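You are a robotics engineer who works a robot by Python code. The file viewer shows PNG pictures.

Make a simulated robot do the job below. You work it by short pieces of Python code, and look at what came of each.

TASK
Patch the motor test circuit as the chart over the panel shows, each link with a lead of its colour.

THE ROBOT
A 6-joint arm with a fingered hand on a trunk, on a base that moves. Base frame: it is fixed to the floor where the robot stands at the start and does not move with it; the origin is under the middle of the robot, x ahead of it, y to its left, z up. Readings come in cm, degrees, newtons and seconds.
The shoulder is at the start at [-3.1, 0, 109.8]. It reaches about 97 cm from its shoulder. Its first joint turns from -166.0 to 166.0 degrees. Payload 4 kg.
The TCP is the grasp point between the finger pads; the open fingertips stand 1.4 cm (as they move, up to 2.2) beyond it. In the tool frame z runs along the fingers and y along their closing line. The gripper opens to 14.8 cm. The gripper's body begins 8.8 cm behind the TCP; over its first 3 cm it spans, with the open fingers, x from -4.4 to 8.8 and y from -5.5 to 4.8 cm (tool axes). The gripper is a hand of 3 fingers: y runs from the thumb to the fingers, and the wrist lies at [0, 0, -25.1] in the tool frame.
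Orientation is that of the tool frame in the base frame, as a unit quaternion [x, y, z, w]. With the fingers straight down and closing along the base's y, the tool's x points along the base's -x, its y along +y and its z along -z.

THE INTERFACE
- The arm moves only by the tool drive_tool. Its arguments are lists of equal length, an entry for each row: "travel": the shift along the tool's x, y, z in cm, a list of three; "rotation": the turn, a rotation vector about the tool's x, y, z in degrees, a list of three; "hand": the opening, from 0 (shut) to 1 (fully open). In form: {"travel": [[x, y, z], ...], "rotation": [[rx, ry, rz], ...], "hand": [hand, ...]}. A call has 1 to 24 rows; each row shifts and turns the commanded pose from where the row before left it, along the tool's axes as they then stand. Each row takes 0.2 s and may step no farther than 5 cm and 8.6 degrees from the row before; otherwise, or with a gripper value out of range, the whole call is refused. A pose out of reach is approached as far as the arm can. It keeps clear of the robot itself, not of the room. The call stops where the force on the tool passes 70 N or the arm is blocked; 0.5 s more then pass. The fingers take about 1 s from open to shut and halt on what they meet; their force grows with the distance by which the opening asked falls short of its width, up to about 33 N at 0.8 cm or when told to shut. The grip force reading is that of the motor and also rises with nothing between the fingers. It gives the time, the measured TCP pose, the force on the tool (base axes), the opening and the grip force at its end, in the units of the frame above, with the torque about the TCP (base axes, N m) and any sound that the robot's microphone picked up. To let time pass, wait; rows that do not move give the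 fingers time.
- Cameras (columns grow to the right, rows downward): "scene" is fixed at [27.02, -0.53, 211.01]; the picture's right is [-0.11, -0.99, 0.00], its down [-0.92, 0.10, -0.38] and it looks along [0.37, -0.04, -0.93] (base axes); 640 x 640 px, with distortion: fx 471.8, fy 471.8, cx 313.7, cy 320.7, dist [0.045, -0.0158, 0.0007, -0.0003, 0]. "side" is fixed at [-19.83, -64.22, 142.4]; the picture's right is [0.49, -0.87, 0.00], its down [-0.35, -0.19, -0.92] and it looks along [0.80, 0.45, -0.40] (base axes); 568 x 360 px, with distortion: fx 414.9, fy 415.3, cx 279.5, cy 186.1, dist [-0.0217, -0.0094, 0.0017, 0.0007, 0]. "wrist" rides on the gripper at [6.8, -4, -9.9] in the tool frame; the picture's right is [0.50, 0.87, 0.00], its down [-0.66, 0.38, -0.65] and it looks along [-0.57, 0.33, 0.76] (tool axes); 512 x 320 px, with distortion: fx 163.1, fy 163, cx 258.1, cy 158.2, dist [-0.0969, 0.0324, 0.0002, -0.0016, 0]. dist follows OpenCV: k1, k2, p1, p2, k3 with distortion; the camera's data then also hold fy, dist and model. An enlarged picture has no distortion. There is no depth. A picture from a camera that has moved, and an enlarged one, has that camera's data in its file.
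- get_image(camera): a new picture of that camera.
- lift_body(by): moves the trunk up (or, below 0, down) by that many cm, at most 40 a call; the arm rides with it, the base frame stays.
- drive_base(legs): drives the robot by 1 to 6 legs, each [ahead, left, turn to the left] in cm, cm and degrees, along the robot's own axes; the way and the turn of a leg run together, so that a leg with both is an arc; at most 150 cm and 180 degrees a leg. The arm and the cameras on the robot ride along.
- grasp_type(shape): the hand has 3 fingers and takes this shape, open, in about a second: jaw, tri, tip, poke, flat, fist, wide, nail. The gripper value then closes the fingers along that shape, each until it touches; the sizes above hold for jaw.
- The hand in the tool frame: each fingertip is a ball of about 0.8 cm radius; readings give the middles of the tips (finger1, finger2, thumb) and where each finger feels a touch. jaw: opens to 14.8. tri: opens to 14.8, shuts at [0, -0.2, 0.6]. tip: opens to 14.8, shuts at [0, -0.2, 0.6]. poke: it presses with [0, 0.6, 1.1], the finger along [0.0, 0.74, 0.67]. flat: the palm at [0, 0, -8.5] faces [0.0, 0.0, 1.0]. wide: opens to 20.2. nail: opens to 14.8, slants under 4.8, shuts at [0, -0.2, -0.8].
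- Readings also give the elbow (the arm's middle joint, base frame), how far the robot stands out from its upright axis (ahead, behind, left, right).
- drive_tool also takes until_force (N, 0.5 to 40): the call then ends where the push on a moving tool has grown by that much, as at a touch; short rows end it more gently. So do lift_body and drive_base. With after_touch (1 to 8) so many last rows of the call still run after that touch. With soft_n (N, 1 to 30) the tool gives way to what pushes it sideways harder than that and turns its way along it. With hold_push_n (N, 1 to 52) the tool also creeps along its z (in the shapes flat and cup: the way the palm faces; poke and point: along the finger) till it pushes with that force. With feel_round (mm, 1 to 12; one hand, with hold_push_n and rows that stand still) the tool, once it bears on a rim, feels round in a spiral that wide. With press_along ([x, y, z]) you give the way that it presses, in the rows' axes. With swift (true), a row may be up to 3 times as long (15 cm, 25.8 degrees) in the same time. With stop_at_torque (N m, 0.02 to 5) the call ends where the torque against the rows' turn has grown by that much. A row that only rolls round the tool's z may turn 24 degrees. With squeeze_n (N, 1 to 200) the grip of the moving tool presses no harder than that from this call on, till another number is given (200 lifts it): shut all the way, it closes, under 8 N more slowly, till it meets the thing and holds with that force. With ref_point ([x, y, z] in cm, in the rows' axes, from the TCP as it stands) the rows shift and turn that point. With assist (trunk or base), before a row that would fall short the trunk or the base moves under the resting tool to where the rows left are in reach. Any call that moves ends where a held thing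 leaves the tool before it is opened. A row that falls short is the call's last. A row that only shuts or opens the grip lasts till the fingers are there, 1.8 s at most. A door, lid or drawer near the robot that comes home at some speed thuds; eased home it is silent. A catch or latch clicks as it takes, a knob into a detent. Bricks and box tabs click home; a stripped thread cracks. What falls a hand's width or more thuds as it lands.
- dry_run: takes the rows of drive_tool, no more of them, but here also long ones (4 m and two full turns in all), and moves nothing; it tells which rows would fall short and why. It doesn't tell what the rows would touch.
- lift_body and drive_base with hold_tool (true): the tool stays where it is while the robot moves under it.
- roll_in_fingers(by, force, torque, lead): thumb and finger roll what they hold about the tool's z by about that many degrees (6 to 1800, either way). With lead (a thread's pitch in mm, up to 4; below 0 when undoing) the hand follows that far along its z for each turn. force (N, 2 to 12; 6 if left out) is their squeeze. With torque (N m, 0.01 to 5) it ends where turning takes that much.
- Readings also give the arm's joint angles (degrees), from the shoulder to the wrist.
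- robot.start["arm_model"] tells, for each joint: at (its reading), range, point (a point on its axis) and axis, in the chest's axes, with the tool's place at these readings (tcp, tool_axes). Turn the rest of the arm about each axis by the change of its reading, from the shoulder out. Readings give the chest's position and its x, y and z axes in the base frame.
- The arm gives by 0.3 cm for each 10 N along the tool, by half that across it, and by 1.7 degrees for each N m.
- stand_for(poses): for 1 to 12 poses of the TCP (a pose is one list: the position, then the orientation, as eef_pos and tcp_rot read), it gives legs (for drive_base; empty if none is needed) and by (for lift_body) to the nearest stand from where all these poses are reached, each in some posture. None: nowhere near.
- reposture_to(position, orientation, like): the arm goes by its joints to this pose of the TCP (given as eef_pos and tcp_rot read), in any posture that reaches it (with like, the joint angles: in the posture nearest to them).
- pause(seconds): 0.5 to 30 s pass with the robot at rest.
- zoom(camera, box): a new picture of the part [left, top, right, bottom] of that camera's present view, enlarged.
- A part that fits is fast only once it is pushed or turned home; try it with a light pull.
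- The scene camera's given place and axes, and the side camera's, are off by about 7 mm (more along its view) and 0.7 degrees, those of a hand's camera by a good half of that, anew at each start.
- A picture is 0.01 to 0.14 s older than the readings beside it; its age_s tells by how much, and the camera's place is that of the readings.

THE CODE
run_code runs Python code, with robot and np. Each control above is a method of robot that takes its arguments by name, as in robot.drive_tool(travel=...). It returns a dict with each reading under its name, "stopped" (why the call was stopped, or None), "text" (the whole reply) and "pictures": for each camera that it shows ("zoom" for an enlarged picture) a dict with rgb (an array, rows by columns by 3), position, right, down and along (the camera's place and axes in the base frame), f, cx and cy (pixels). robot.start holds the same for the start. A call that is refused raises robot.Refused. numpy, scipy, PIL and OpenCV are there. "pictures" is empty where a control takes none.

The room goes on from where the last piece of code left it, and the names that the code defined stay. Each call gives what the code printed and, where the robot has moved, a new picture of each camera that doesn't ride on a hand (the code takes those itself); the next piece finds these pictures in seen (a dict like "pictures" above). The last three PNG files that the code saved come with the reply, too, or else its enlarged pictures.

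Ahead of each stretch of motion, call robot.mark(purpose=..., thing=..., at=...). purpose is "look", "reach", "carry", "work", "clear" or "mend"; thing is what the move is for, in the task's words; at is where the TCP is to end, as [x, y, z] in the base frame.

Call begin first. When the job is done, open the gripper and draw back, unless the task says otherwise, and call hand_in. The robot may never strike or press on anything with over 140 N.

Request:
begin()

```text
The code runs in /workdir/runs/start0.
t: 0.0
eef_pos: [34.24, 3.59, 123.17]
tcp_rot: [0.0, 1.0, 0.0, 0.0]
contact_force: [0.1, -0.7, 0.3]
torque: [0.01, -0.02, 0.0]
finger_gap: 14.78
grip_force: 0.0
shape: jaw
fingertips: [[7.13, 4.1, 0.58], [-7.1, 4.06, 0.53], [0.08, -8.18, 0.63]]
joint angles: [-6.8, -10.3, 0.0, 96.3, -1.0, 85.2, -83.2]
elbow: [-0.08, -0.55, 147.51]
trunk travel left (down, up): [-25.0, 6.7]
robot x, y, heading: [0.09, -0.45, 0.1]
stands out: [42.6, 29.3, 34.9, 26.0]
chest position: [-6.11, 0.06, 110.25]
chest axes: [[0.988, 0.0, -0.1542], [0.0, 1.0, 0.0], [0.1542, 0.0, 0.988]]
at 0 s; pictures: scene, side
```

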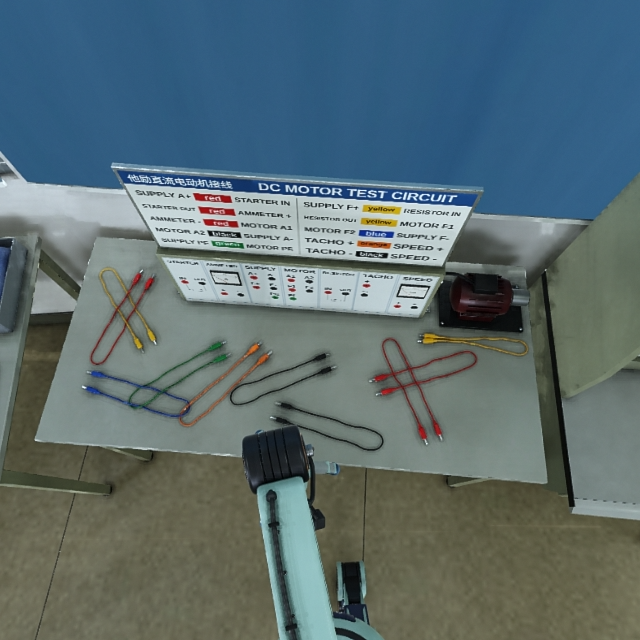

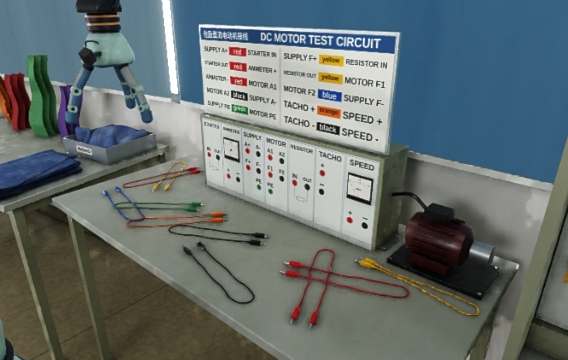

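```python
import numpy as np, cv2, json
from PIL import Image
print(robot.start.keys())
print(robot.start['text'] if 'text' in robot.start else '')
print(robot.start['arm_model'])
def save(p,name): Image.fromarray(p['rgb']).save(name)
z1=robot.zoom(camera='scene',box=[110,150,490,330]); p=z1['pictures']['zoom']; print({k:(v if k!='rgb' else v.shape) for k,v in p.items()}); save(p,'a.png')
z2=robot.zoom(camera='side',box=[190,15,410,150]); p=z2['pictures']['zoom']; save(p,'b.png')
z3=robot.zoom(camera='side',box=[195,110,395,255]); p=z3['pictures']['zoom']; save(p,'c.png');print({k:(v if k!='rgb' else v.shape) for k,v in p.items()})
print(z3['text'])
```

```text
dict_keys(['stopped', 'text', 't', 'eef_pos', 'tcp_rot', 'contact_force', 'torque', 'finger_gap', 'grip_force', 'shape', 'fingertips', 'joint angles', 'elbow', 'trunk travel left (down, up)', 'robot x, y, heading', 'stands out', 'chest position', 'chest axes', 'pictures', 'arm_model'])
t: 0.0
eef_pos: [34.24, 3.59, 123.17]
tcp_rot: [0.0, 1.0, 0.0, 0.0]
contact_force: [0.1, -0.7, 0.3]
torque: [0.01, -0.02, 0.0]
finger_gap: 14.78
grip_force: 0.0
shape: jaw
fingertips: [[7.13, 4.1, 0.58], [-7.1, 4.06, 0.53], [0.08, -8.18, 0.63]]
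joint angles: [-6.8, -10.3, 0.0, 96.3, -1.0, 85.2, -83.2]
elbow: [-0.08, -0.55, 147.51]
trunk travel left (down, up): [-25.0, 6.7]
robot x, y, heading: [0.09, -0.45, 0.1]
stands out: [42.6, 29.3, 34.9, 26.0]
chest position: [-6.11, 0.06, 110.25]
chest axes: [[0.988, 0.0, -0.1542], [0.0, 1.0, 0.0], [0.1542, 0.0, 0.988]]
{'at': [-6.75, -10.27, 0.0, 96.25, -1.04, 85.2, -83.24], 'range': [[-164.0, 164.0], [-84.0, 118.0], [0.0, 0.0], [2.0, 147.0], [-164.0, 164.0], [-115.0, 115.0], [-172.0, 172.0]], 'point': [[3.0, 0.0, -16.75], [3.0, 0.0, 0.0], [1.01, -0.24, 11.05], [0.09, -0.34, 37.52], [10.78, 0.92, 42.09], [34.06, 3.68, 43.73], [35.14, 3.68, 36.82]], 'axis': [[0.0, 0.0, -1.0], [-0.1176, 0.9931, 0.0], [0.0, 0.0, 0.0], [-0.1176, 0.9931, 0.0], [0.9906, 0.1173, 0.0701], [-0.1163, 0.993, -0.0182], [0.1544, 0.0, -0.988]], 'slides': [False, False, False, False, False, False, False], 'tcp': [37.93, 3.68, 18.96], 'tool_axes': [[-0.988, 0.0, -0.1544], [0.0, 1.0, 0.0], [0.1544, 0.0, -0.988]]}
{'position': array([ 27.02,  -0.53, 211.01]), 'right': array([-0.1105, -0.9939,  0.    ]), 'down': array([-0.9212,  0.1024, -0.3754]), 'along': array([ 0.3731, -0.0415, -0.9269]), 'f': 800.2, 'cx': 342.6, 'cy': 456.1, 'age_s': 0.074, 'rgb': (640, 640, 3)}
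{'position': array([-19.83, -64.22, 142.4 ]), 'right': array([ 0.4881, -0.8728,  0.    ]), 'down': array([-0.3456, -0.1933, -0.9183]), 'along': array([ 0.8015,  0.4482, -0.396 ]), 'f': 1021.4, 'cx': 245.6, 'cy': 187.8, 'age_s': 0.094, 'rgb': (357, 568, 3)}
2.46 times; it has an f, cx and cy of its own
at 0 s; pictures: a.png, b.png, c.png
```

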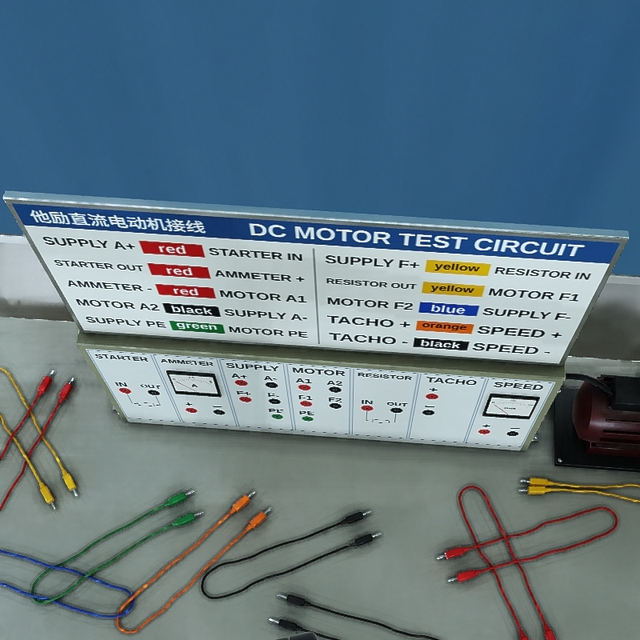

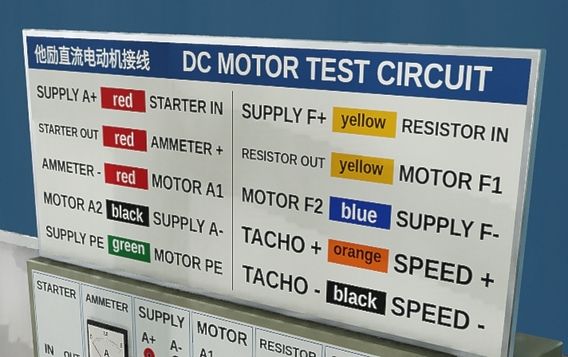

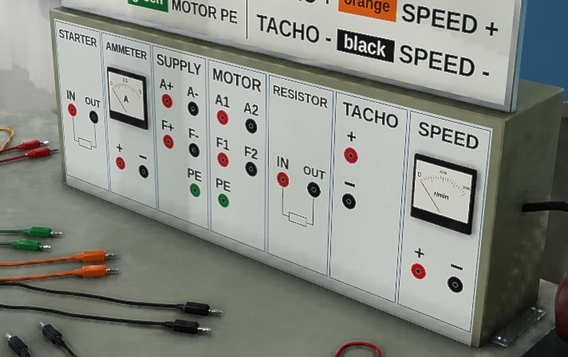

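```python
Z={}
def zoom(cam,box,name):
    p=robot.zoom(camera=cam,box=box)['pictures']['zoom']; Z[name]=p; save(p,name+'.png'); print(name,p['f'],p['cx'],p['cy'],p['rgb'].shape); return p
zoom('scene',[155,215,265,325],'s1')
zoom('scene',[240,225,350,335],'s2')
zoom('scene',[335,230,445,340],'s3')
```

```text
s1 2751.6 921.9 614.9 (640, 640, 3)
s2 2747.5 428.8 556.5 (640, 640, 3)
s3 2749.6 -123.5 527.7 (640, 640, 3)
at 0 s; pictures: s1.png, s2.png, s3.png
```

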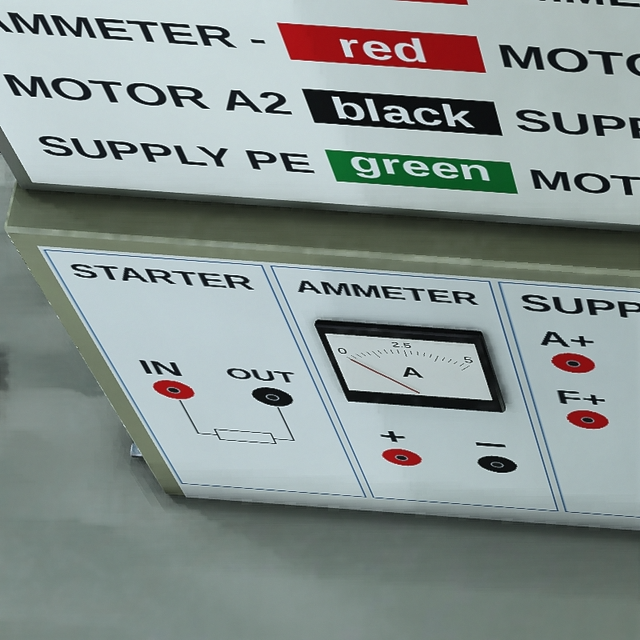

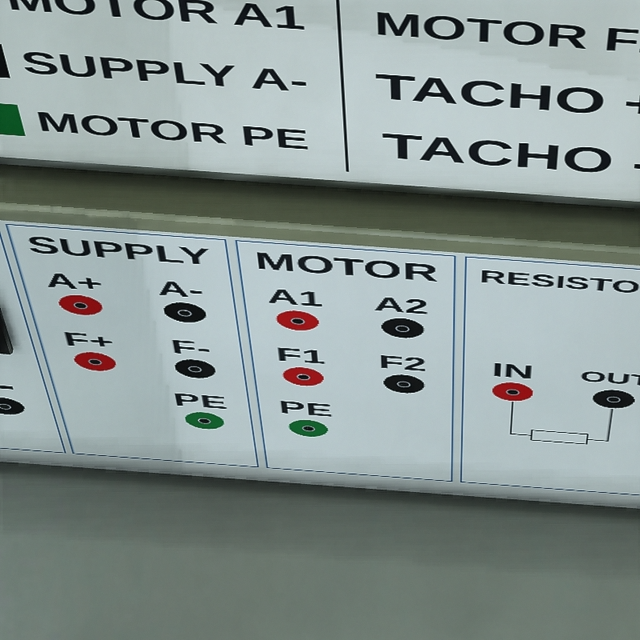

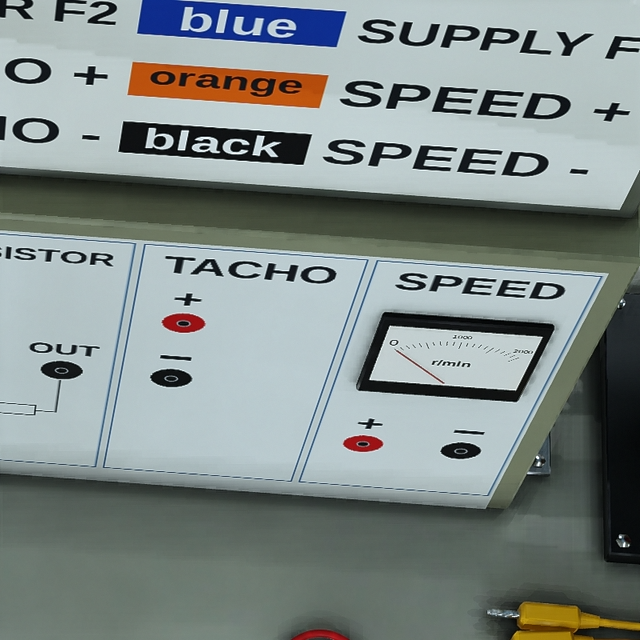

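```python
zoom('side',[198,130,298,205],'d1')
zoom('side',[280,150,385,240],'d2')
zoom('side',[180,215,290,275],'d3')
```

```text
d1 1976.4 434.4 267.5 (357, 568, 3)
d2 1647.4 73.2 143.4 (357, 568, 3)
d3 2138.0 513.7 -124.8 (357, 568, 3)
at 0 s; pictures: d1.png, d2.png, d3.png
```

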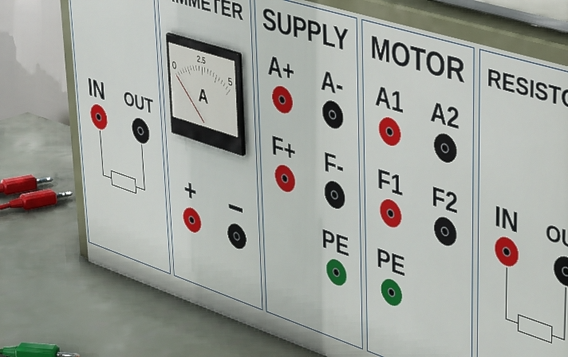

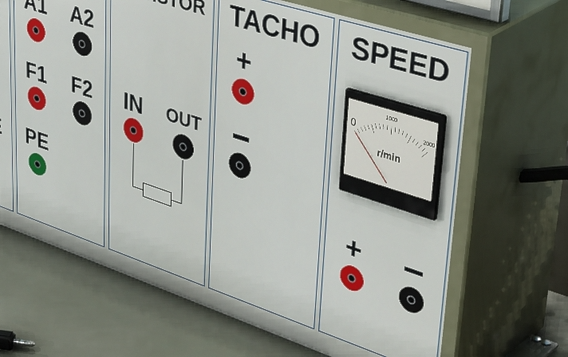

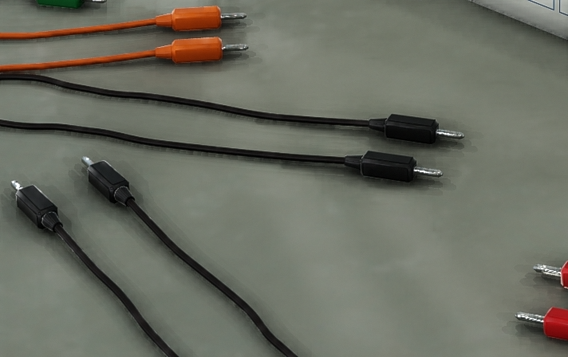

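```python
zoom('scene',[60,250,240,430],'l1')
zoom('scene',[200,310,370,480],'l2')
zoom('scene',[360,300,540,480],'l3')
```

```text
l1 1683.0 898.0 251.7 (640, 640, 3)
l2 1780.2 427.7 41.3 (640, 640, 3)
l3 1686.0 -163.2 73.9 (640, 640, 3)
at 0 s; pictures: l1.png, l2.png, l3.png
```

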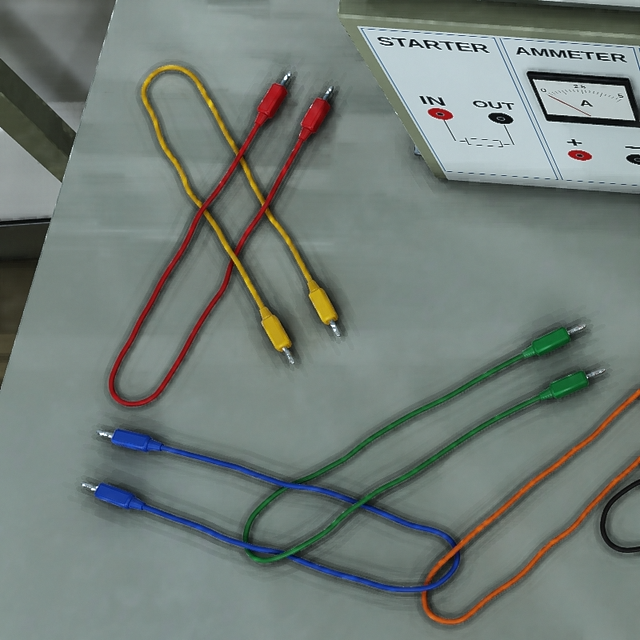

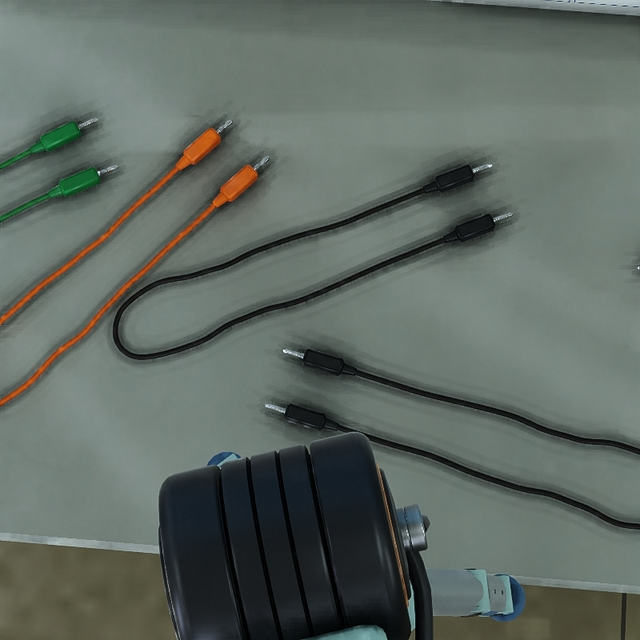

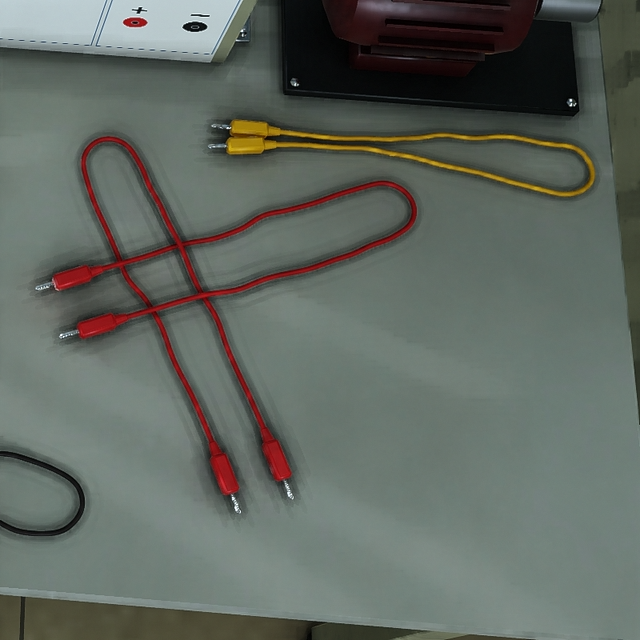

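```python
def ray(p,u,v):
    d=np.array(p['right'])*(u-p['cx'])/p['f']+np.array(p['down'])*(v-p['cy'])/p['f']+np.array(p['along'])
    return np.array(p['position'],float),d/np.linalg.norm(d)
def tri(rs):
    A=np.zeros((3,3));b=np.zeros(3)
    for o,d in rs:
        M=np.eye(3)-np.outer(d,d);A+=M;b+=M@o
    x=np.linalg.solve(A,b)
    return x,[np.linalg.norm((np.eye(3)-np.outer(d,d))@(x-o)) for o,d in rs]
def proj(p,X):
    d=np.array(X)-p['position']; z=d@p['along']
    return np.array([p['cx']+p['f']*(d@p['right'])/z,p['cy']+p['f']*(d@p['down'])/z])
def refine(p,u,v,r=24):
    im=p['rgb'].astype(float)
    u0,v0=int(round(u)),int(round(v))
    x0,y0=max(0,u0-r),max(0,v0-r)
    sub=im[y0:v0+r+1,x0:u0+r+1]
    g=sub.min(2); bg=np.percentile(g,85)
    m=(g<bg*0.55).astype(np.uint8)
    from scipy import ndimage as ni
    m=ni.binary_fill_holes(m); 
    m=ni.binary_opening(m,iterations=2)
    lab,n=ni.label(m)
    l=lab[v0-y0,u0-x0]
    if l==0: return np.array([u,v]),0
    ys,xs=np.nonzero(lab==l)
    return np.array([xs.mean()+x0,ys.mean()+y0]),len(xs)
obs={
'ST_IN':[('s1',174,390),('d1',98,117)],
'ST_OUT':[('s1',272,397),('d1',140,131)],
'AM+':[('s1',402,457),('d1',192,220)],
'AM-':[('s1',497,464),('d1',237,236)],
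'SA+':[('s2',80,305),('d1',282,99)],
'SA-':[('s2',185,312),('d1',332,114)],
'SF+':[('s2',94,361),('d1',285,178)],
'SF-':[('s2',195,368),('d1',334,194)],
'SPE':[('s2',204,421),('d1',336,272)],
'MA1':[('s2',297,321),('d1',389,131)],
'MA2':[('s2',402,328),('d1',445,148)],
'MF1':[('s2',302,377),('d1',390,213)],
'MF2':[('s2',404,384),('d1',445,231)],
'MPE':[('s2',308,428),('d1',391,292)],
'R_IN':[('s2',512,392),('d2',133,130)],
'R_OUT':[('s3',61,370),('d2',183,146)],
'T+':[('s3',183,323),('d2',243,91)],
'T-':[('s3',171,378),('d2',239,165)],
'SP+':[('s3',363,443),('d2',351,278)],
'SP-':[('s3',460,451),('d2',411,299)]}
S0={};OBS={}
for k,o in obs.items():
    rs=[];oo=[]
    for n,u,v in o:
        c,a=refine(Z[n],u,v); rs.append(ray(Z[n],*c)); oo.append((n,c))
    OBS[k]=oo
    x,e=tri(rs); S0[k]=x; print(k,x.round(2),np.round(e,2),[c.round(1) for _,c in oo])
```

```text
ST_IN [90.52 27.66 93.64] [1.04 1.04] [array([173.2, 389.2]), array([ 98.5, 116.5])]
ST_OUT [89.6  23.01 93.63] [1. 1.] [array([271.8, 396.3]), array([140.1, 130.2])]
AM+ [88.55 17.91 87.87] [0.98 0.98] [array([401.5, 456.8]), array([191.7, 219.6])]
AM- [87.62 13.26 87.86] [0.95 0.95] [array([496.8, 463.8]), array([236.5, 235.7])]
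SA+ [86.71  8.25 99.28] [0.88 0.88] [array([ 80.2, 304.5]), array([281.9,  99.2])]
SA- [85.78  3.57 99.26] [0.84 0.84] [array([184.5, 312. ]), array([332.3, 114.1])]
SF+ [86.67  8.23 93.55] [0.89 0.89] [array([ 94.5, 361. ]), array([284.5, 178. ])]
SF- [85.74  3.55 93.53] [0.86 0.86] [array([194.7, 368.4]), array([334.3, 194.4])]
SPE [85.69  3.53 87.81] [0.87 0.87] [array([204.1, 420.2]), array([336. , 271.9])]
MA1 [84.78 -1.48 99.24] [0.8 0.8] [array([297. , 320.1]), array([389.3, 131.1])]
MA2 [83.85 -6.18 99.22] [0.77 0.77] [array([402.3, 327.6]), array([444.9, 147.6])]
MF1 [84.73 -1.49 93.52] [0.82 0.82] [array([302.6, 376.1]), array([390.2, 212.8])]
MF2 [83.79 -6.19 93.5 ] [0.79 0.79] [array([403.5, 383.5]), array([444.7, 230.8])]
MPE [84.68 -1.51 87.79] [0.84 0.84] [array([307.8, 427.8]), array([391. , 291.8])]
R_IN [ 82.78 -11.24  93.49] [0.74 0.74] [array([512.2, 391.4]), array([132.9, 129.8])]
R_OUT [ 81.86 -15.93  93.47] [0.71 0.71] [array([ 61.2, 369.7]), array([182.8, 146.2])]
T+ [ 80.88 -21.    99.19] [0.65 0.65] [array([183.3, 322.7]), array([242.5,  91.1])]
T- [ 80.85 -21.    93.45] [0.67 0.67] [array([170.7, 377.6]), array([239.4, 165. ])]
SP+ [ 78.86 -30.76  87.69] [0.62 0.62] [array([362.6, 443.2]), array([351.4, 277.8])]
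SP- [ 77.94 -35.43  87.67] [0.58 0.58] [array([460.2, 450.3]), array([410.8, 299.3])]
at 0 s; pictures: none, as the robot has not moved
```

```python
w=robot.get_image(camera='wrist'); print(w['text']); p=w['pictures']['wrist']; print({k:(v if k!='rgb' else v.shape) for k,v in p.items()})
Z['w0']=p
Image.fromarray(p['rgb']).resize((1024,640),Image.LANCZOS).save('w0.png')
zoom('side',[40,0,190,140],'h1')
zoom('scene',[230,400,350,520],'h2')
```

```text
taken
{'position': array([ 27.46,  -0.28, 133.18]), 'right': array([-0.499 ,  0.8666,  0.0009]), 'down': array([0.6571, 0.3777, 0.6524]), 'along': array([ 0.565 ,  0.3261, -0.7579]), 'f': 163.1, 'cx': 258.1, 'cy': 158.2, 'fy': 163.0, 'dist': array([-0.0969,  0.0324,  0.0002, -0.0016,  0.    ]), 'model': 'radial', 'age_s': 0.042, 'rgb': (320, 512, 3)}
h1 1034.3 699.6 472.3 (357, 568, 3)
h2 2522.7 446.1 -419.9 (640, 640, 3)
at 0 s; pictures: w0.png, h1.png, h2.png
```

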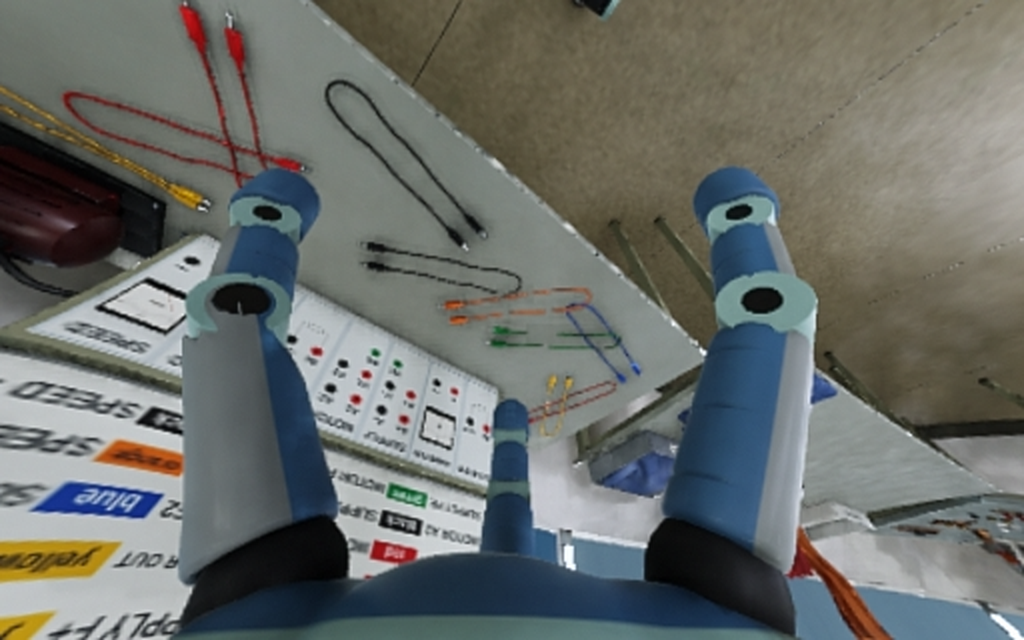

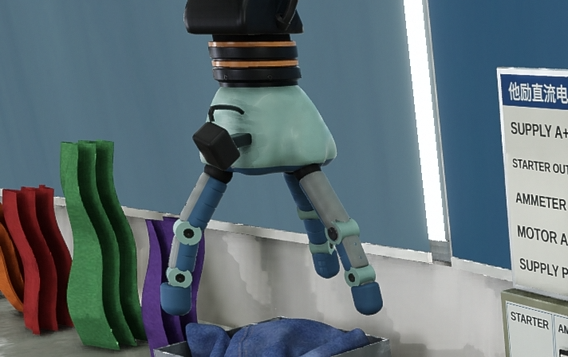

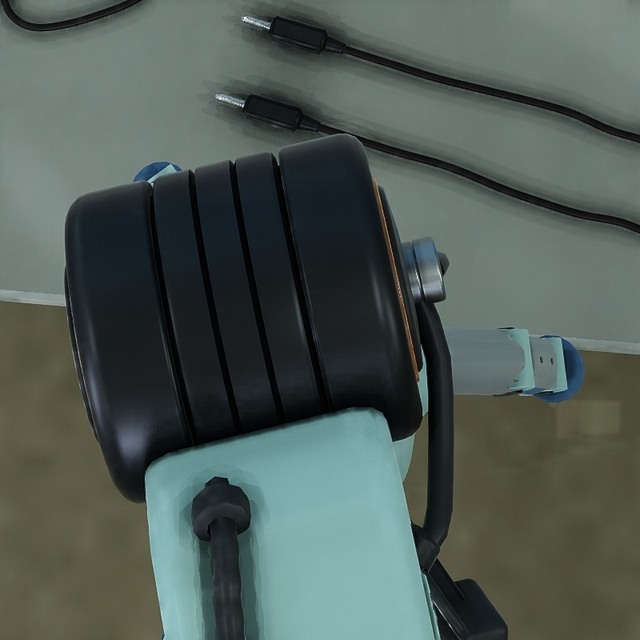

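```python
zoom('side',[240,222,280,252],'p1')
zoom('side',[270,252,330,290],'p2')
zoom('scene',[300,342,345,387],'p3')
```

```text
p1 4946.7 516.2 -427.9 (357, 568, 3)
p2 3899.4 91.1 -618.3 (357, 568, 3)
p3 6710.7 194.5 -302.3 (640, 640, 3)
at 0 s; pictures: p1.png, p2.png, p3.png
```

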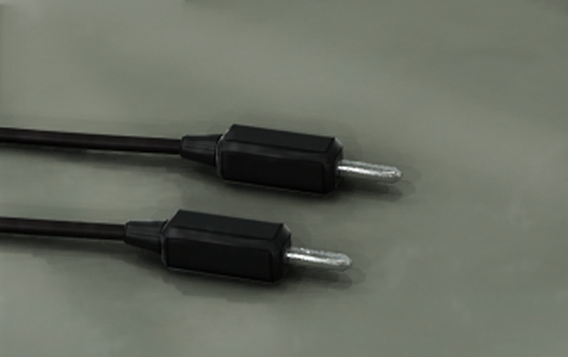

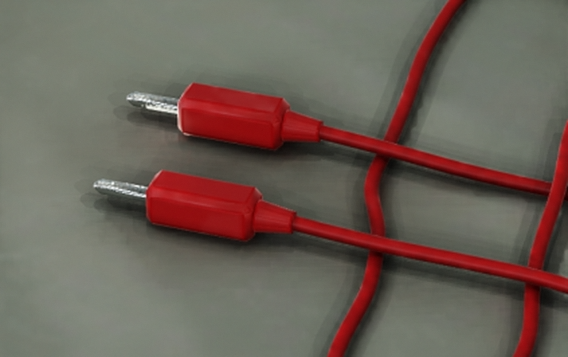

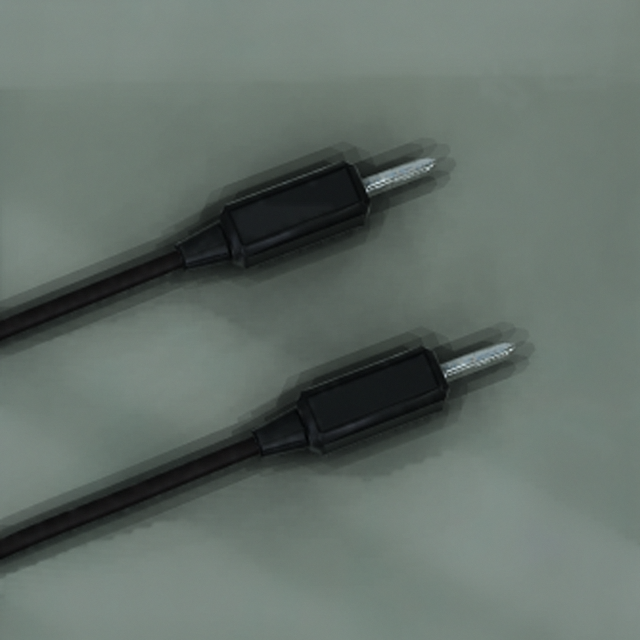

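```python
zoom('side',[275,285,345,335],'p4')
zoom('side',[90,155,230,240],'p5')
zoom('side',[345,240,500,330],'p6')
```

```text
p4 2959.6 66.1 -705.1 (357, 568, 3)
p5 1668.7 767.0 133.3 (357, 568, 3)
p6 1503.6 -237.5 -181.1 (357, 568, 3)
at 0 s; pictures: p4.png, p5.png, p6.png
```

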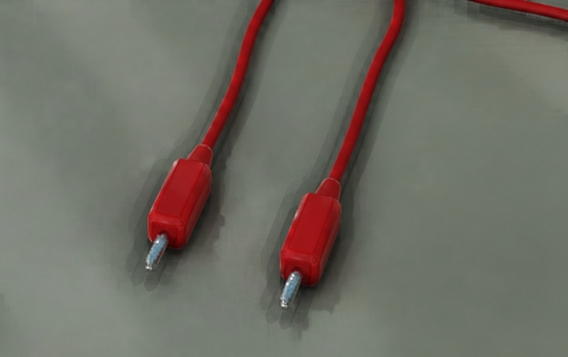

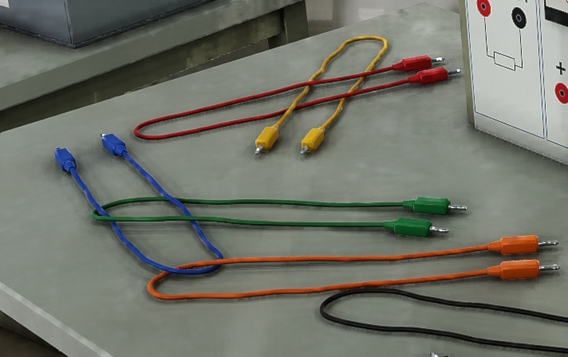

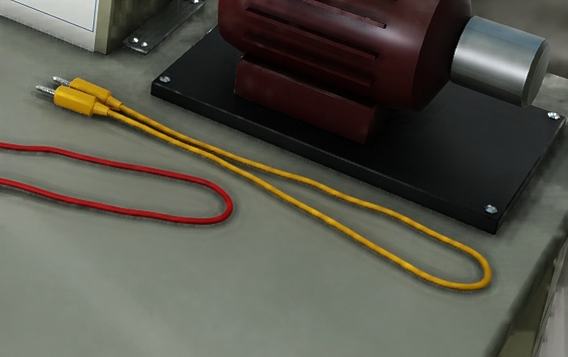

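```python
pobs={
'K1a_tip':[('p3',436,163),('p1',402,175)],
'K1a_front':[('p3',364,187),('p1',338,168)],
'K1a_rear':[('p3',181,255),('p1',183,147)],
'K1b_tip':[('p3',515,348),('p1',352,262)],
'K1b_rear':[('p3',258,443),('p1',126,232)],
'R2a_tip':[('l3',34,289),('p2',126,98)],
'R2a_rear':[('l3',101,271),('p2',322,131)],
'R2b_tip':[('l3',59,337),('p2',93,186)],
'R2b_rear':[('l3',128,317),('p2',295,222)],
'R3a_tip':[('l3',238,514),('p4',148,269)],
'R3a_rear':[('l3',214,444),('p4',205,147)],
'R3b_tip':[('l3',291,501),('p4',284,307)],
'R3b_rear':[('l3',265,430),('p4',333,181)],
'Y2a_tip':[('l3',210,126),('p6',52,78)],
'Y2b_tip':[('l3',208,147),('p6',36,88)],
'Ga_tip':[('l1',585,326),('p5',468,209)],
'Gb_tip':[('l1',605,371),('p5',450,232)],
'Oa_tip':[('l2',231,121),('p5',559,243)],
'Ob_tip':[('l2',269,157),('p5',560,267)],
'R1a_tip':[('l1',290,73),('p5',446,59)],
'R1b_tip':[('l1',331,87),('p5',462,70)],
'Y1a_tip':[('l1',293,363),('p5',256,154)],
'Y1b_tip':[('l1',339,337),('p5',302,154)],
'Ba_tip':[('l1',97,432),('p5',102,135)],
'K2a_tip':[('h2',241,19),('d3',83,158)],
'K2b_tip':[('h2',215,98),('d3',13,182)],
}
for k,o in pobs.items():
    x,e=tri([ray(Z[n],u,v) for n,u,v in o]); print(k,x.round(2),np.round(e,2))
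```

```text
K1a_tip [ 68.97 -10.61  81.62] [0.73 0.73]
K1a_front [68.62 -9.07 81.57] [0.69 0.69]
K1a_rear [67.62 -5.24 81.58] [0.7 0.7]
K1b_tip [ 64.91 -11.68  81.67] [0.7 0.7]
K1b_rear [63.52 -6.31 81.65] [0.67 0.67]
R2a_tip [ 59.66 -20.22  81.5 ] [0.6 0.6]
R2a_rear [ 60.49 -25.75  81.73] [0.67 0.67]
R2b_tip [ 55.6  -21.51  81.55] [0.54 0.54]
R2b_rear [ 56.49 -27.08  81.78] [0.51 0.51]
R3a_tip [ 40.74 -32.6   81.69] [0.46 0.46]
R3a_rear [ 46.01 -31.78  82.02] [0.49 0.49]
R3b_tip [ 41.23 -36.76  81.72] [0.47 0.47]
R3b_rear [ 46.61 -35.85  81.94] [0.47 0.47]
Y2a_tip [ 71.58 -36.71  81.4 ] [0.56 0.56]
Y2b_tip [ 69.78 -36.16  81.41] [0.53 0.53]
Ga_tip [76.2  19.05 81.61] [1.03 1.03]
Gb_tip [72.15 17.62 81.62] [1.01 1.01]
Oa_tip [74.91  8.79 81.59] [0.96 0.96]
Ob_tip [71.57  6.17 81.68] [0.86 0.86]
R1a_tip [102.58  43.32  81.61] [1.35 1.35]
R1b_tip [100.75  39.74  81.7 ] [1.33 1.33]
Y1a_tip [75.68 42.58 81.73] [1.11 1.11]
Y1b_tip [77.5  38.86 81.81] [1.15 1.15]
Ba_tip [71.63 57.78 81.94] [1.22 1.22]
K2a_tip [56.52  6.36 81.75] [0.81 0.81]
K2b_tip [52.64  7.99 81.81] [0.85 0.85]
at 0 s; pictures: none, as the robot has not moved
```

```python
zoom('wrist',[135,150,255,230],'wz1')
zoom('wrist',[165,105,325,205],'wz2')
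zoom('wrist',[60,0,200,140],'wz3')
print({k:(v if k!='rgb' else v.shape) for k,v in Z['wz1'].items()})
```

```text
wz1 616.2 507.5 32.5 (320, 512, 3)
wz2 503.4 298.5 170.2 (320, 512, 3)
wz3 344.2 541.3 358.9 (320, 512, 3)
{'position': array([ 27.46,  -0.28, 133.18]), 'right': array([-0.499 ,  0.8666,  0.0009]), 'down': array([0.6571, 0.3777, 0.6524]), 'along': array([ 0.565 ,  0.3261, -0.7579]), 'f': 616.2, 'cx': 507.5, 'cy': 32.5, 'age_s': 0.042, 'rgb': (320, 512, 3)}
at 0 s; pictures: wz1.png, wz2.png, wz3.png
```

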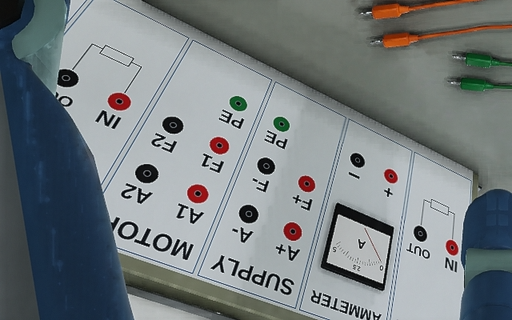

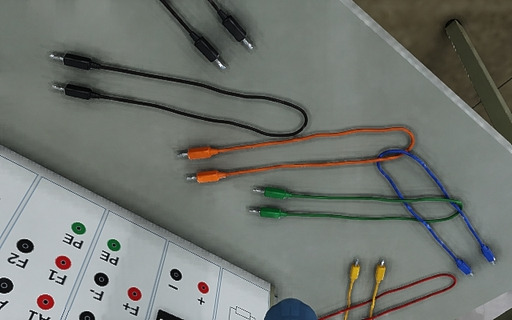

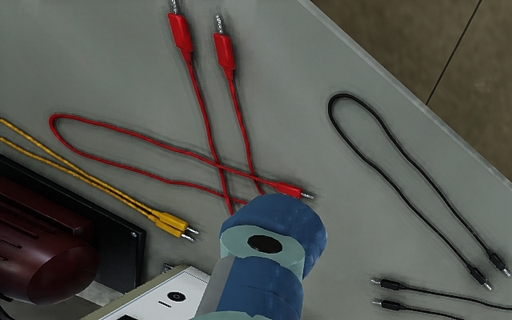

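```python
from scipy.spatial.transform import Rotation as Rot
from scipy.optimize import least_squares
CAMOF={}
for n in Z:
    CAMOF[n]='wrist' if n.startswith('w') else ('side' if np.allclose(Z[n]['position'],[-19.83,-64.22,142.4],atol=0.1) else 'scene')
_zoom=zoom
def zoom(cam,box,name,quiet=True):
    p=robot.zoom(camera=cam,box=[int(round(b)) for b in box])['pictures']['zoom']; Z[name]=p; CAMOF[name]=cam; save(p,name+'.png'); return p
CAL={c:np.zeros(6) for c in ['scene','side','wrist']}
def camRT(n,cal=None):
    p=Z[n]; c=(cal or CAL)[CAMOF[n]]
    R=np.array([p['right'],p['down'],p['along']]).T
    U,_,Vt=np.linalg.svd(R); R=U@Vt
    return R@Rot.from_rotvec(np.radians(c[3:])).as_matrix(), np.array(p['position'])+R@c[:3]
def P(n,X,cal=None):
    R,t=camRT(n,cal); p=Z[n]; d=(np.atleast_2d(X)-t)@R
    o=np.stack([p['cx']+p['f']*d[:,0]/d[:,2],p['cy']+p['f']*d[:,1]/d[:,2]],1)
    return o[0] if np.ndim(X)==1 else o
def RAY(n,u,v,cal=None):
    R,t=camRT(n,cal); p=Z[n]; d=R@np.array([(u-p['cx'])/p['f'],(v-p['cy'])/p['f'],1.]); return t,d/np.linalg.norm(d)
def onz(n,u,v,z):
    o,d=RAY(n,u,v); return o+d*(z-o[2])/d[2]
SO=[] # socket observations (name, pic, uv, sigma)
for k,oo in OBS.items():
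    for n,c in oo: SO.append((k,n,np.array(c),0.5))
for k,(u,v) in {'R_IN':(119,101),'MF2':(173,125),'MA2':(147,173),'MPE':(238,104),'MF1':(219,146),'MA1':(198,194),'SPE':(281,124),'SF-':(266,166),'SA-':(248,214),'SF+':(307,184),'SA+':(293,231),'AM-':(358,160),'AM+':(390,176),'ST_OUT':(419,233),'ST_IN':(452,247)}.items():
    c,a=refine(Z['wz1'],u,v,r=16); 
    if np.linalg.norm(c-[u,v])<2: SO.append((k,'wz1',c,0.5))
    else: print('skip',k,c)
PO=[]
for k,o in pobs.items():
    for n,u,v in o: PO.append((k,n,np.array([u,v],float),2.0 if Z[n]['f']<3000 else 3))
for k,n,u,v in [('Oa_tip','wz1',370,42),('Ob_tip','wz1',358,13),('Ga_tip','wz1',447,80),('Gb_tip','wz1',452,56),('K1a_tip','wz2',52,86),('K1b_tip','wz2',49,54),('K2a_tip','wz2',225,68),('K2b_tip','wz2',253,48),('R2b_tip','wz3',313,196),('Y2b_tip','wz3',199,233),('Y2a_tip','wz3',194,241),('R3a_tip','wz3',218,15)]:
    PO.append((k,n,np.array([u,v],float),1.5))
SK=list(obs.keys())
row={k:(0 if S0[k][2]>97 else 1 if S0[k][2]>91 else 2) for k in SK}
KNOWN=[] # (X, pic, uv, sigma)
def sockets_from(x):
    yaw,d=x[0],x[1]; n=np.array([np.cos(yaw),np.sin(yaw),0]); l=np.array([-n[1],n[0],0])
    return {k:n*d+l*x[5+i]+np.array([0,0,x[2+row[k]]]) for i,k in enumerate(SK)},n,l
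def BA(verbose=True):
    global CAL,S,NP,LP,ZP,PT
    pk=sorted({o[0] for o in PO})
    yaw0=np.radians(-11.2); n=np.array([np.cos(yaw0),np.sin(yaw0),0]); l=np.array([-n[1],n[0],0])
    x0=np.r_[np.zeros(18),yaw0,S0['SPE']@n,99.2,93.5,87.8,[S0[k]@l for k in SK],81.6]
    for k in pk: x0=np.r_[x0,tri([RAY(o[1],*o[2]) for o in PO if o[0]==k])[0][:2]]
    def f(x):
        cal={'scene':x[0:6],'side':x[6:12],'wrist':x[12:18]}
        s,_,_=sockets_from(x[18:43]); zp=x[43]
        pts={k:np.r_[x[44+2*i:46+2*i],zp] for i,k in enumerate(pk)}
        r=[x[0:6]/[.45,.45,.7,.45,.45,.45],x[6:12]/[.45,.45,.7,.45,.45,.45],x[12:18]/[.25,.25,.35,.25,.25,.25]]
        cache={}
        def pr(n,X):
            if n not in cache: cache[n]=camRT(n,cal)
            R,t=cache[n]; p=Z[n]; d=(X-t)@R; return np.array([p['cx']+p['f']*d[0]/d[2],p['cy']+p['f']*d[1]/d[2]])
        for k,n,uv,sg in SO: r.append((pr(n,s[k])-uv)/sg)
        for k,n,uv,sg in PO: r.append((pr(n,pts[k])-uv)/sg)
        for X,n,uv,sg in KNOWN: r.append((pr(n,X)-uv)/sg)
        return np.concatenate(r)
    res=least_squares(f,x0,loss='soft_l1',f_scale=2)
    x=res.x; CAL={'scene':x[0:6],'side':x[6:12],'wrist':x[12:18]}
    S,NP,LP=sockets_from(x[18:43]); ZP=x[43]; PT={k:np.r_[x[44+2*i:46+2*i],ZP] for i,k in enumerate(pk)}
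    sd=np.sqrt(np.diag(np.linalg.inv(res.jac.T@res.jac)))
    if verbose:
        for i,c in enumerate(['scene','side','wrist']): print(c,CAL[c].round(2),sd[6*i:6*i+6].round(2))
        print('yaw',np.degrees(x[18]).round(2),np.degrees(sd[18]).round(2),'d,z',x[19:23].round(2),sd[19:23].round(2),'ZP',ZP.round(2),sd[43].round(2),'rms',np.sqrt(np.mean(res.fun**2)).round(2))
    return res
res=BA()
for k in SK: print(k,S[k].round(2),(S[k]@LP).round(2))
for k in PT: print(k,PT[k].round(2))
for u,v in [(35,441),(547,483),(96,237),(525,266)]:
    p=robot.start['pictures']['scene']; 
    xy=cv2.undistortPoints(np.array([[[u,v]]],float),np.array([[p['f'],0,p['cx']],[0,p['fy'],p['cy']],[0,0,1]]),p['dist'])[0,0]
    R,t=camRT('s1'); d=R@np.r_[xy,1]; print('table corner',(t+d*(ZP-0.62-t[2])/d[2]).round(1))
```

```text
scene [-0.07 -0.04  0.51  0.31  0.08  0.25] [0.29 0.31 0.49 0.1  0.14 0.19]
side [ 0.27  0.02 -0.15 -0.16 -0.5  -0.23] [0.34 0.32 0.48 0.1  0.18 0.13]
wrist [ 0.08  0.02 -0.1   0.01 -0.18  0.07] [0.22 0.21 0.3  0.14 0.19 0.16]
yaw -11.21 0.21 d,z [83.72 98.94 93.16 87.37] [0.45 0.41 0.44 0.48] ZP 81.05 0.5 rms 0.35
ST_IN [90.93 28.17 93.16] 45.31
ST_OUT [90.   23.5  93.16] 40.55
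AM+ [88.99 18.38 87.37] 35.33
AM- [88.06 13.71 87.37] 30.57
SA+ [87.06  8.64 98.94] 25.41
SA- [86.13  3.94 98.94] 20.62
SF+ [87.06  8.64 93.16] 25.4
SF- [86.13  3.93 93.16] 20.61
SPE [86.13  3.93 87.37] 20.6
MA1 [85.12 -1.12 98.94] 15.46
MA2 [84.19 -5.83 98.94] 10.65
MF1 [85.12 -1.12 93.16] 15.45
MF2 [84.19 -5.83 93.16] 10.65
MPE [85.12 -1.13 87.37] 15.44
R_IN [ 83.18 -10.91  93.16] 5.48
R_OUT [ 82.25 -15.61  93.16] 0.68
T+ [ 81.24 -20.69  98.94] -4.49
T- [ 81.24 -20.69  93.16] -4.5
SP+ [ 79.3  -30.48  87.37] -14.48
SP- [ 78.37 -35.17  87.37] -19.26
Ba_tip [72.11 58.62 81.05]
Ga_tip [76.61 19.51 81.05]
Gb_tip [72.63 18.14 81.05]
K1a_front [69.11 -8.73 81.05]
K1a_rear [68.1  -4.89 81.05]
K1a_tip [ 69.49 -10.26  81.05]
K1b_rear [64.03 -5.95 81.05]
K1b_tip [ 65.43 -11.34  81.05]
K2a_tip [57.    6.8  81.05]
K2b_tip [53.11  8.46 81.05]
Oa_tip [75.37  9.22 81.05]
Ob_tip [72.07  6.58 81.05]
R1a_tip [103.06  43.96  81.05]
R1b_tip [101.29  40.41  81.05]
R2a_rear [ 61.17 -25.48  81.05]
R2a_tip [ 60.07 -19.97  81.05]
R2b_rear [ 57.12 -26.76  81.05]
R2b_tip [ 56.   -21.27  81.05]
R3a_rear [ 46.8  -31.46  81.05]
R3a_tip [ 41.24 -32.42  81.05]
R3b_rear [ 47.37 -35.59  81.05]
R3b_tip [ 41.77 -36.62  81.05]
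Y1a_tip [76.13 43.21 81.05]
Y1b_tip [78.   39.53 81.05]
Y2a_tip [ 72.08 -36.48  81.05]
Y2b_tip [ 70.29 -35.88  81.05]
table corner [54.6 71.  80.4]
table corner [ 28.5 -61.2  80.4]
table corner [117.1  58.9  80.4]
table corner [ 91.1 -73.9  80.4]
at 0 s; pictures: none, as the robot has not moved
```

```python
zoom('scene',[220,440,420,640],'b1')
zoom('wrist',[230,0,400,106],'wz4')
zoom('side',[0,180,280,360],'b2')
def Rgrasp(yaw,th,top='f1'):
    a=np.array([np.cos(np.radians(yaw)),np.sin(np.radians(yaw)),0]); t=np.radians(th); up=np.array([0,0,1.])
    z=a*np.sin(t)-up*np.cos(t); y=-a*np.cos(t)-up*np.sin(t); x=np.cross(y,z)
    R=np.array([x,y,z]).T
    if top=='f1': R=R@Rot.from_euler('z',-120,degrees=True).as_matrix()
    return R
R=Rgrasp(0,50); print(R@[.866,.5,0],R@[6.8,-4,0])
poses=[list(S[k]-NP*2.5+[0,0,1])+list(Rot.from_matrix(Rgrasp(-11.2,55)).as_quat()) for k in ['ST_IN','SP-','SA+','SPE']]
print(robot.stand_for(poses=poses))
```

```text
[ 6.42773468e-01 -1.27018922e-05  7.66027590e-01] [2.4997835  6.86410162 2.97912596]
{'stopped': None, 'text': 'legs: [[22.5, 7.5, 0.0]]\nby: 0.0', 'legs': [[22.5, 7.5, 0.0]], 'by': 0.0, 'pictures': {}}
at 0 s; pictures: scene, side, b1.png, wz4.png, b2.png
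```

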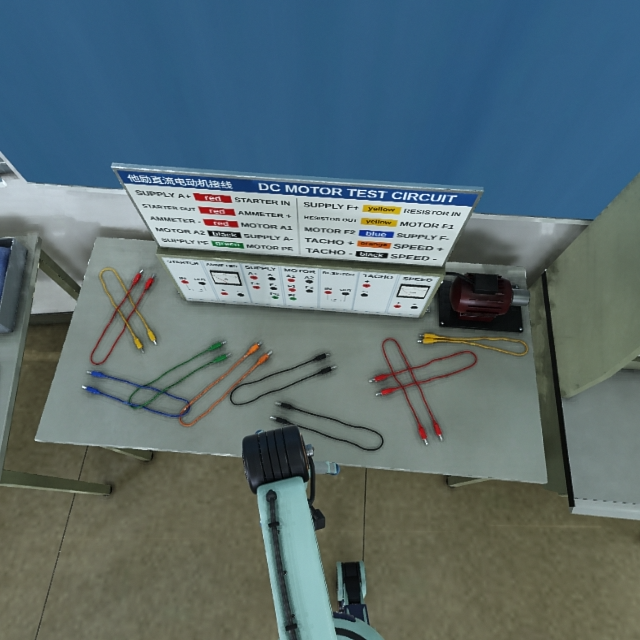

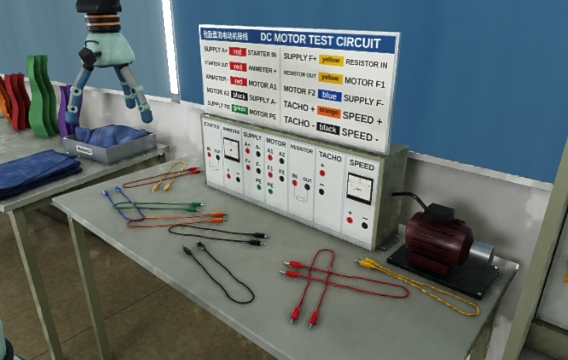

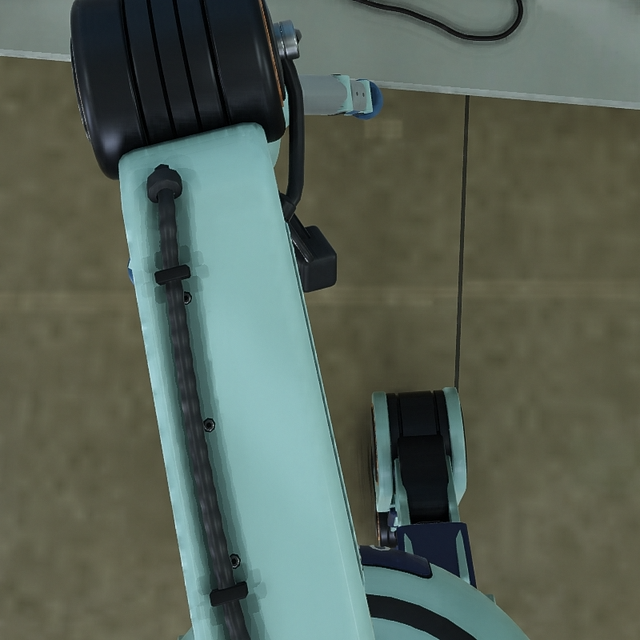

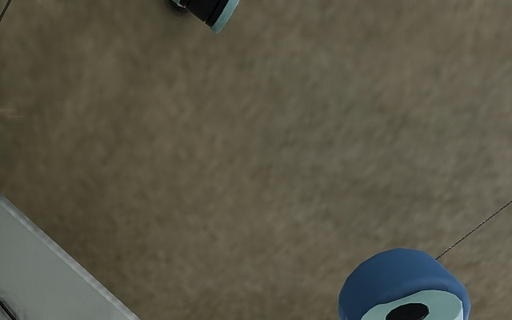

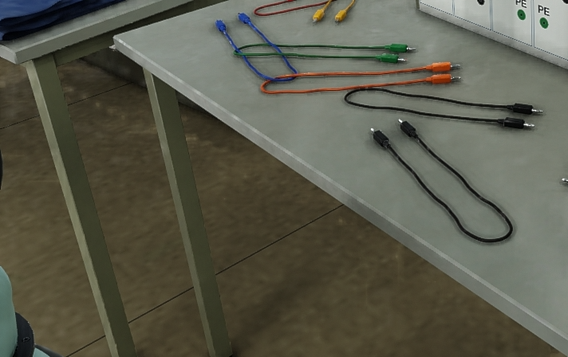

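```python
print(tri([RAY('b1',415,392),RAY('wz4',205,24)]))
for z in [60,80,90,100]: print(z,onz('b1',420,570,z).round(1),onz('b1',495,635,z).round(1))
AM=robot.start['arm_model']
JI=[0,1,3,4,5,6]
AX=[np.array(AM['axis'][i],float)/np.linalg.norm(AM['axis'][i]) for i in JI]; PTS=[np.array(AM['point'][i],float) for i in JI]
Q0=np.array(AM['at'])[JI]; RNG=np.array(AM['range'])[JI]
T0=np.array(AM['tcp'],float); R0=np.array(AM['tool_axes']).T; U,_,Vt=np.linalg.svd(R0); R0=U@Vt
def rod(a,t):
    K=np.array([[0,-a[2],a[1]],[a[2],0,-a[0]],[-a[1],a[0],0]]); return np.eye(3)+np.sin(t)*K+(1-np.cos(t))*K@K
def fk(q,chest,jac=False):
    cp,cR=chest; R=cR.copy(); t=np.array(cp,float); ax=[];pt=[]
    for a,p,d in zip(AX,PTS,np.radians(q-Q0)):
        ax.append(R@a); pt.append(R@p+t)
        Rj=rod(a,d); t=t+R@(p-Rj@p); R=R@Rj
    X=R@T0+t; RR=R@R0
    if jac:
        J=np.array([np.r_[np.cross(a,X-p),a*20] for a,p in zip(ax,pt)]).T
        return X,RR,J,pt
    return X,RR
def ik(X,R,q,chest,it=40):
    q=np.array(q,float)
    for _ in range(it):
        x,r,J,_=fk(q,chest,True); e=np.r_[X-x,20*Rot.from_matrix(R@r.T).as_rotvec()]
        if np.linalg.norm(e)<1e-3: break
        dq=np.degrees(np.linalg.solve(J.T@J+0.3*np.eye(6),J.T@e)); m=np.abs(dq).max()
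        q=q+dq*min(1,20/m)
    return q,np.linalg.norm(e)
def margin(q): return np.minimum(q-RNG[:,0],RNG[:,1]-q).min()
def chest_of(r): 
    A=np.array(r['chest axes']).T; U,_,Vt=np.linalg.svd(A); return np.array(r['chest position'],float),U@Vt
CH0=chest_of(robot.start)
print(fk(Q0,CH0))
def chest_at(x,y,h,dz=0):
    Rz=Rot.from_euler('z',h,degrees=True).as_matrix(); return Rz@CH0[0]+[x,y,dz],Rz@CH0[1]
for stand in [(18,0,-11),(22,0,-11)]:
  ch=chest_at(*stand); print(stand)
  for k in ['ST_IN','AM+','SA+','SPE','R_OUT','SP-']:
    q,e=ik(S[k]-NP*2.5+[0,0,1],Rgrasp(-11.2,55),[0,40,60,0,30,-50],ch); print(k,q.round(0),round(e,2))
```

```text
(array([ 25.32317251,  -2.95880839, 144.23142574]), [np.float64(3.949518717259412), np.float64(3.949518717259416)])
60 [ 0.9 -7.7 60. ] [ -4.5 -13.3  60. ]
80 [ 4.4 -6.8 80. ] [ -0.3 -11.6  80. ]
90 [ 6.2 -6.3 90. ] [  1.8 -10.8  90. ]
100 [  7.9  -5.8 100. ] [  4.   -9.9 100. ]
(array([ 34.29005491,   3.74      , 123.13417881]), array([[-9.99999980e-01,  0.00000000e+00,  1.97609387e-04],
       [ 0.00000000e+00,  1.00000000e+00,  0.00000000e+00],
       [-1.97609387e-04,  0.00000000e+00, -9.99999980e-01]]))
(18, 0, -11)
ST_IN [-42.  49.  74. -89.  37. 171.] 0.0
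AM+ [ -34.   47.   90. -115.   34.  196.] 0.0
SA+ [ -26.   28.  102. -116.   26.  190.] 0.0
SPE [-20.  40. 105.  35. -32.  39.] 0.0
R_OUT [   4.   29.  113.  173.   26. -115.] 0.0
SP- [ 26.  42. 100. 133.  33. -90.] 0.0
(22, 0, -11)
ST_IN [-44.  45.  83. -95.  39. 180.] 0.0
AM+ [ -36.   44.   98. -120.   37.  204.] 0.0
SA+ [ -27.   24.  110. -121.   29.  197.] 0.0
SPE [-21.  37. 114.  32. -37.  43.] 0.0
R_OUT [   5.   26.  120.  171.   31. -115.] 0.0
SP- [ 29.  40. 107. 134.  37. -94.] 0.0
at 0 s; pictures: none, as the robot has not moved
```

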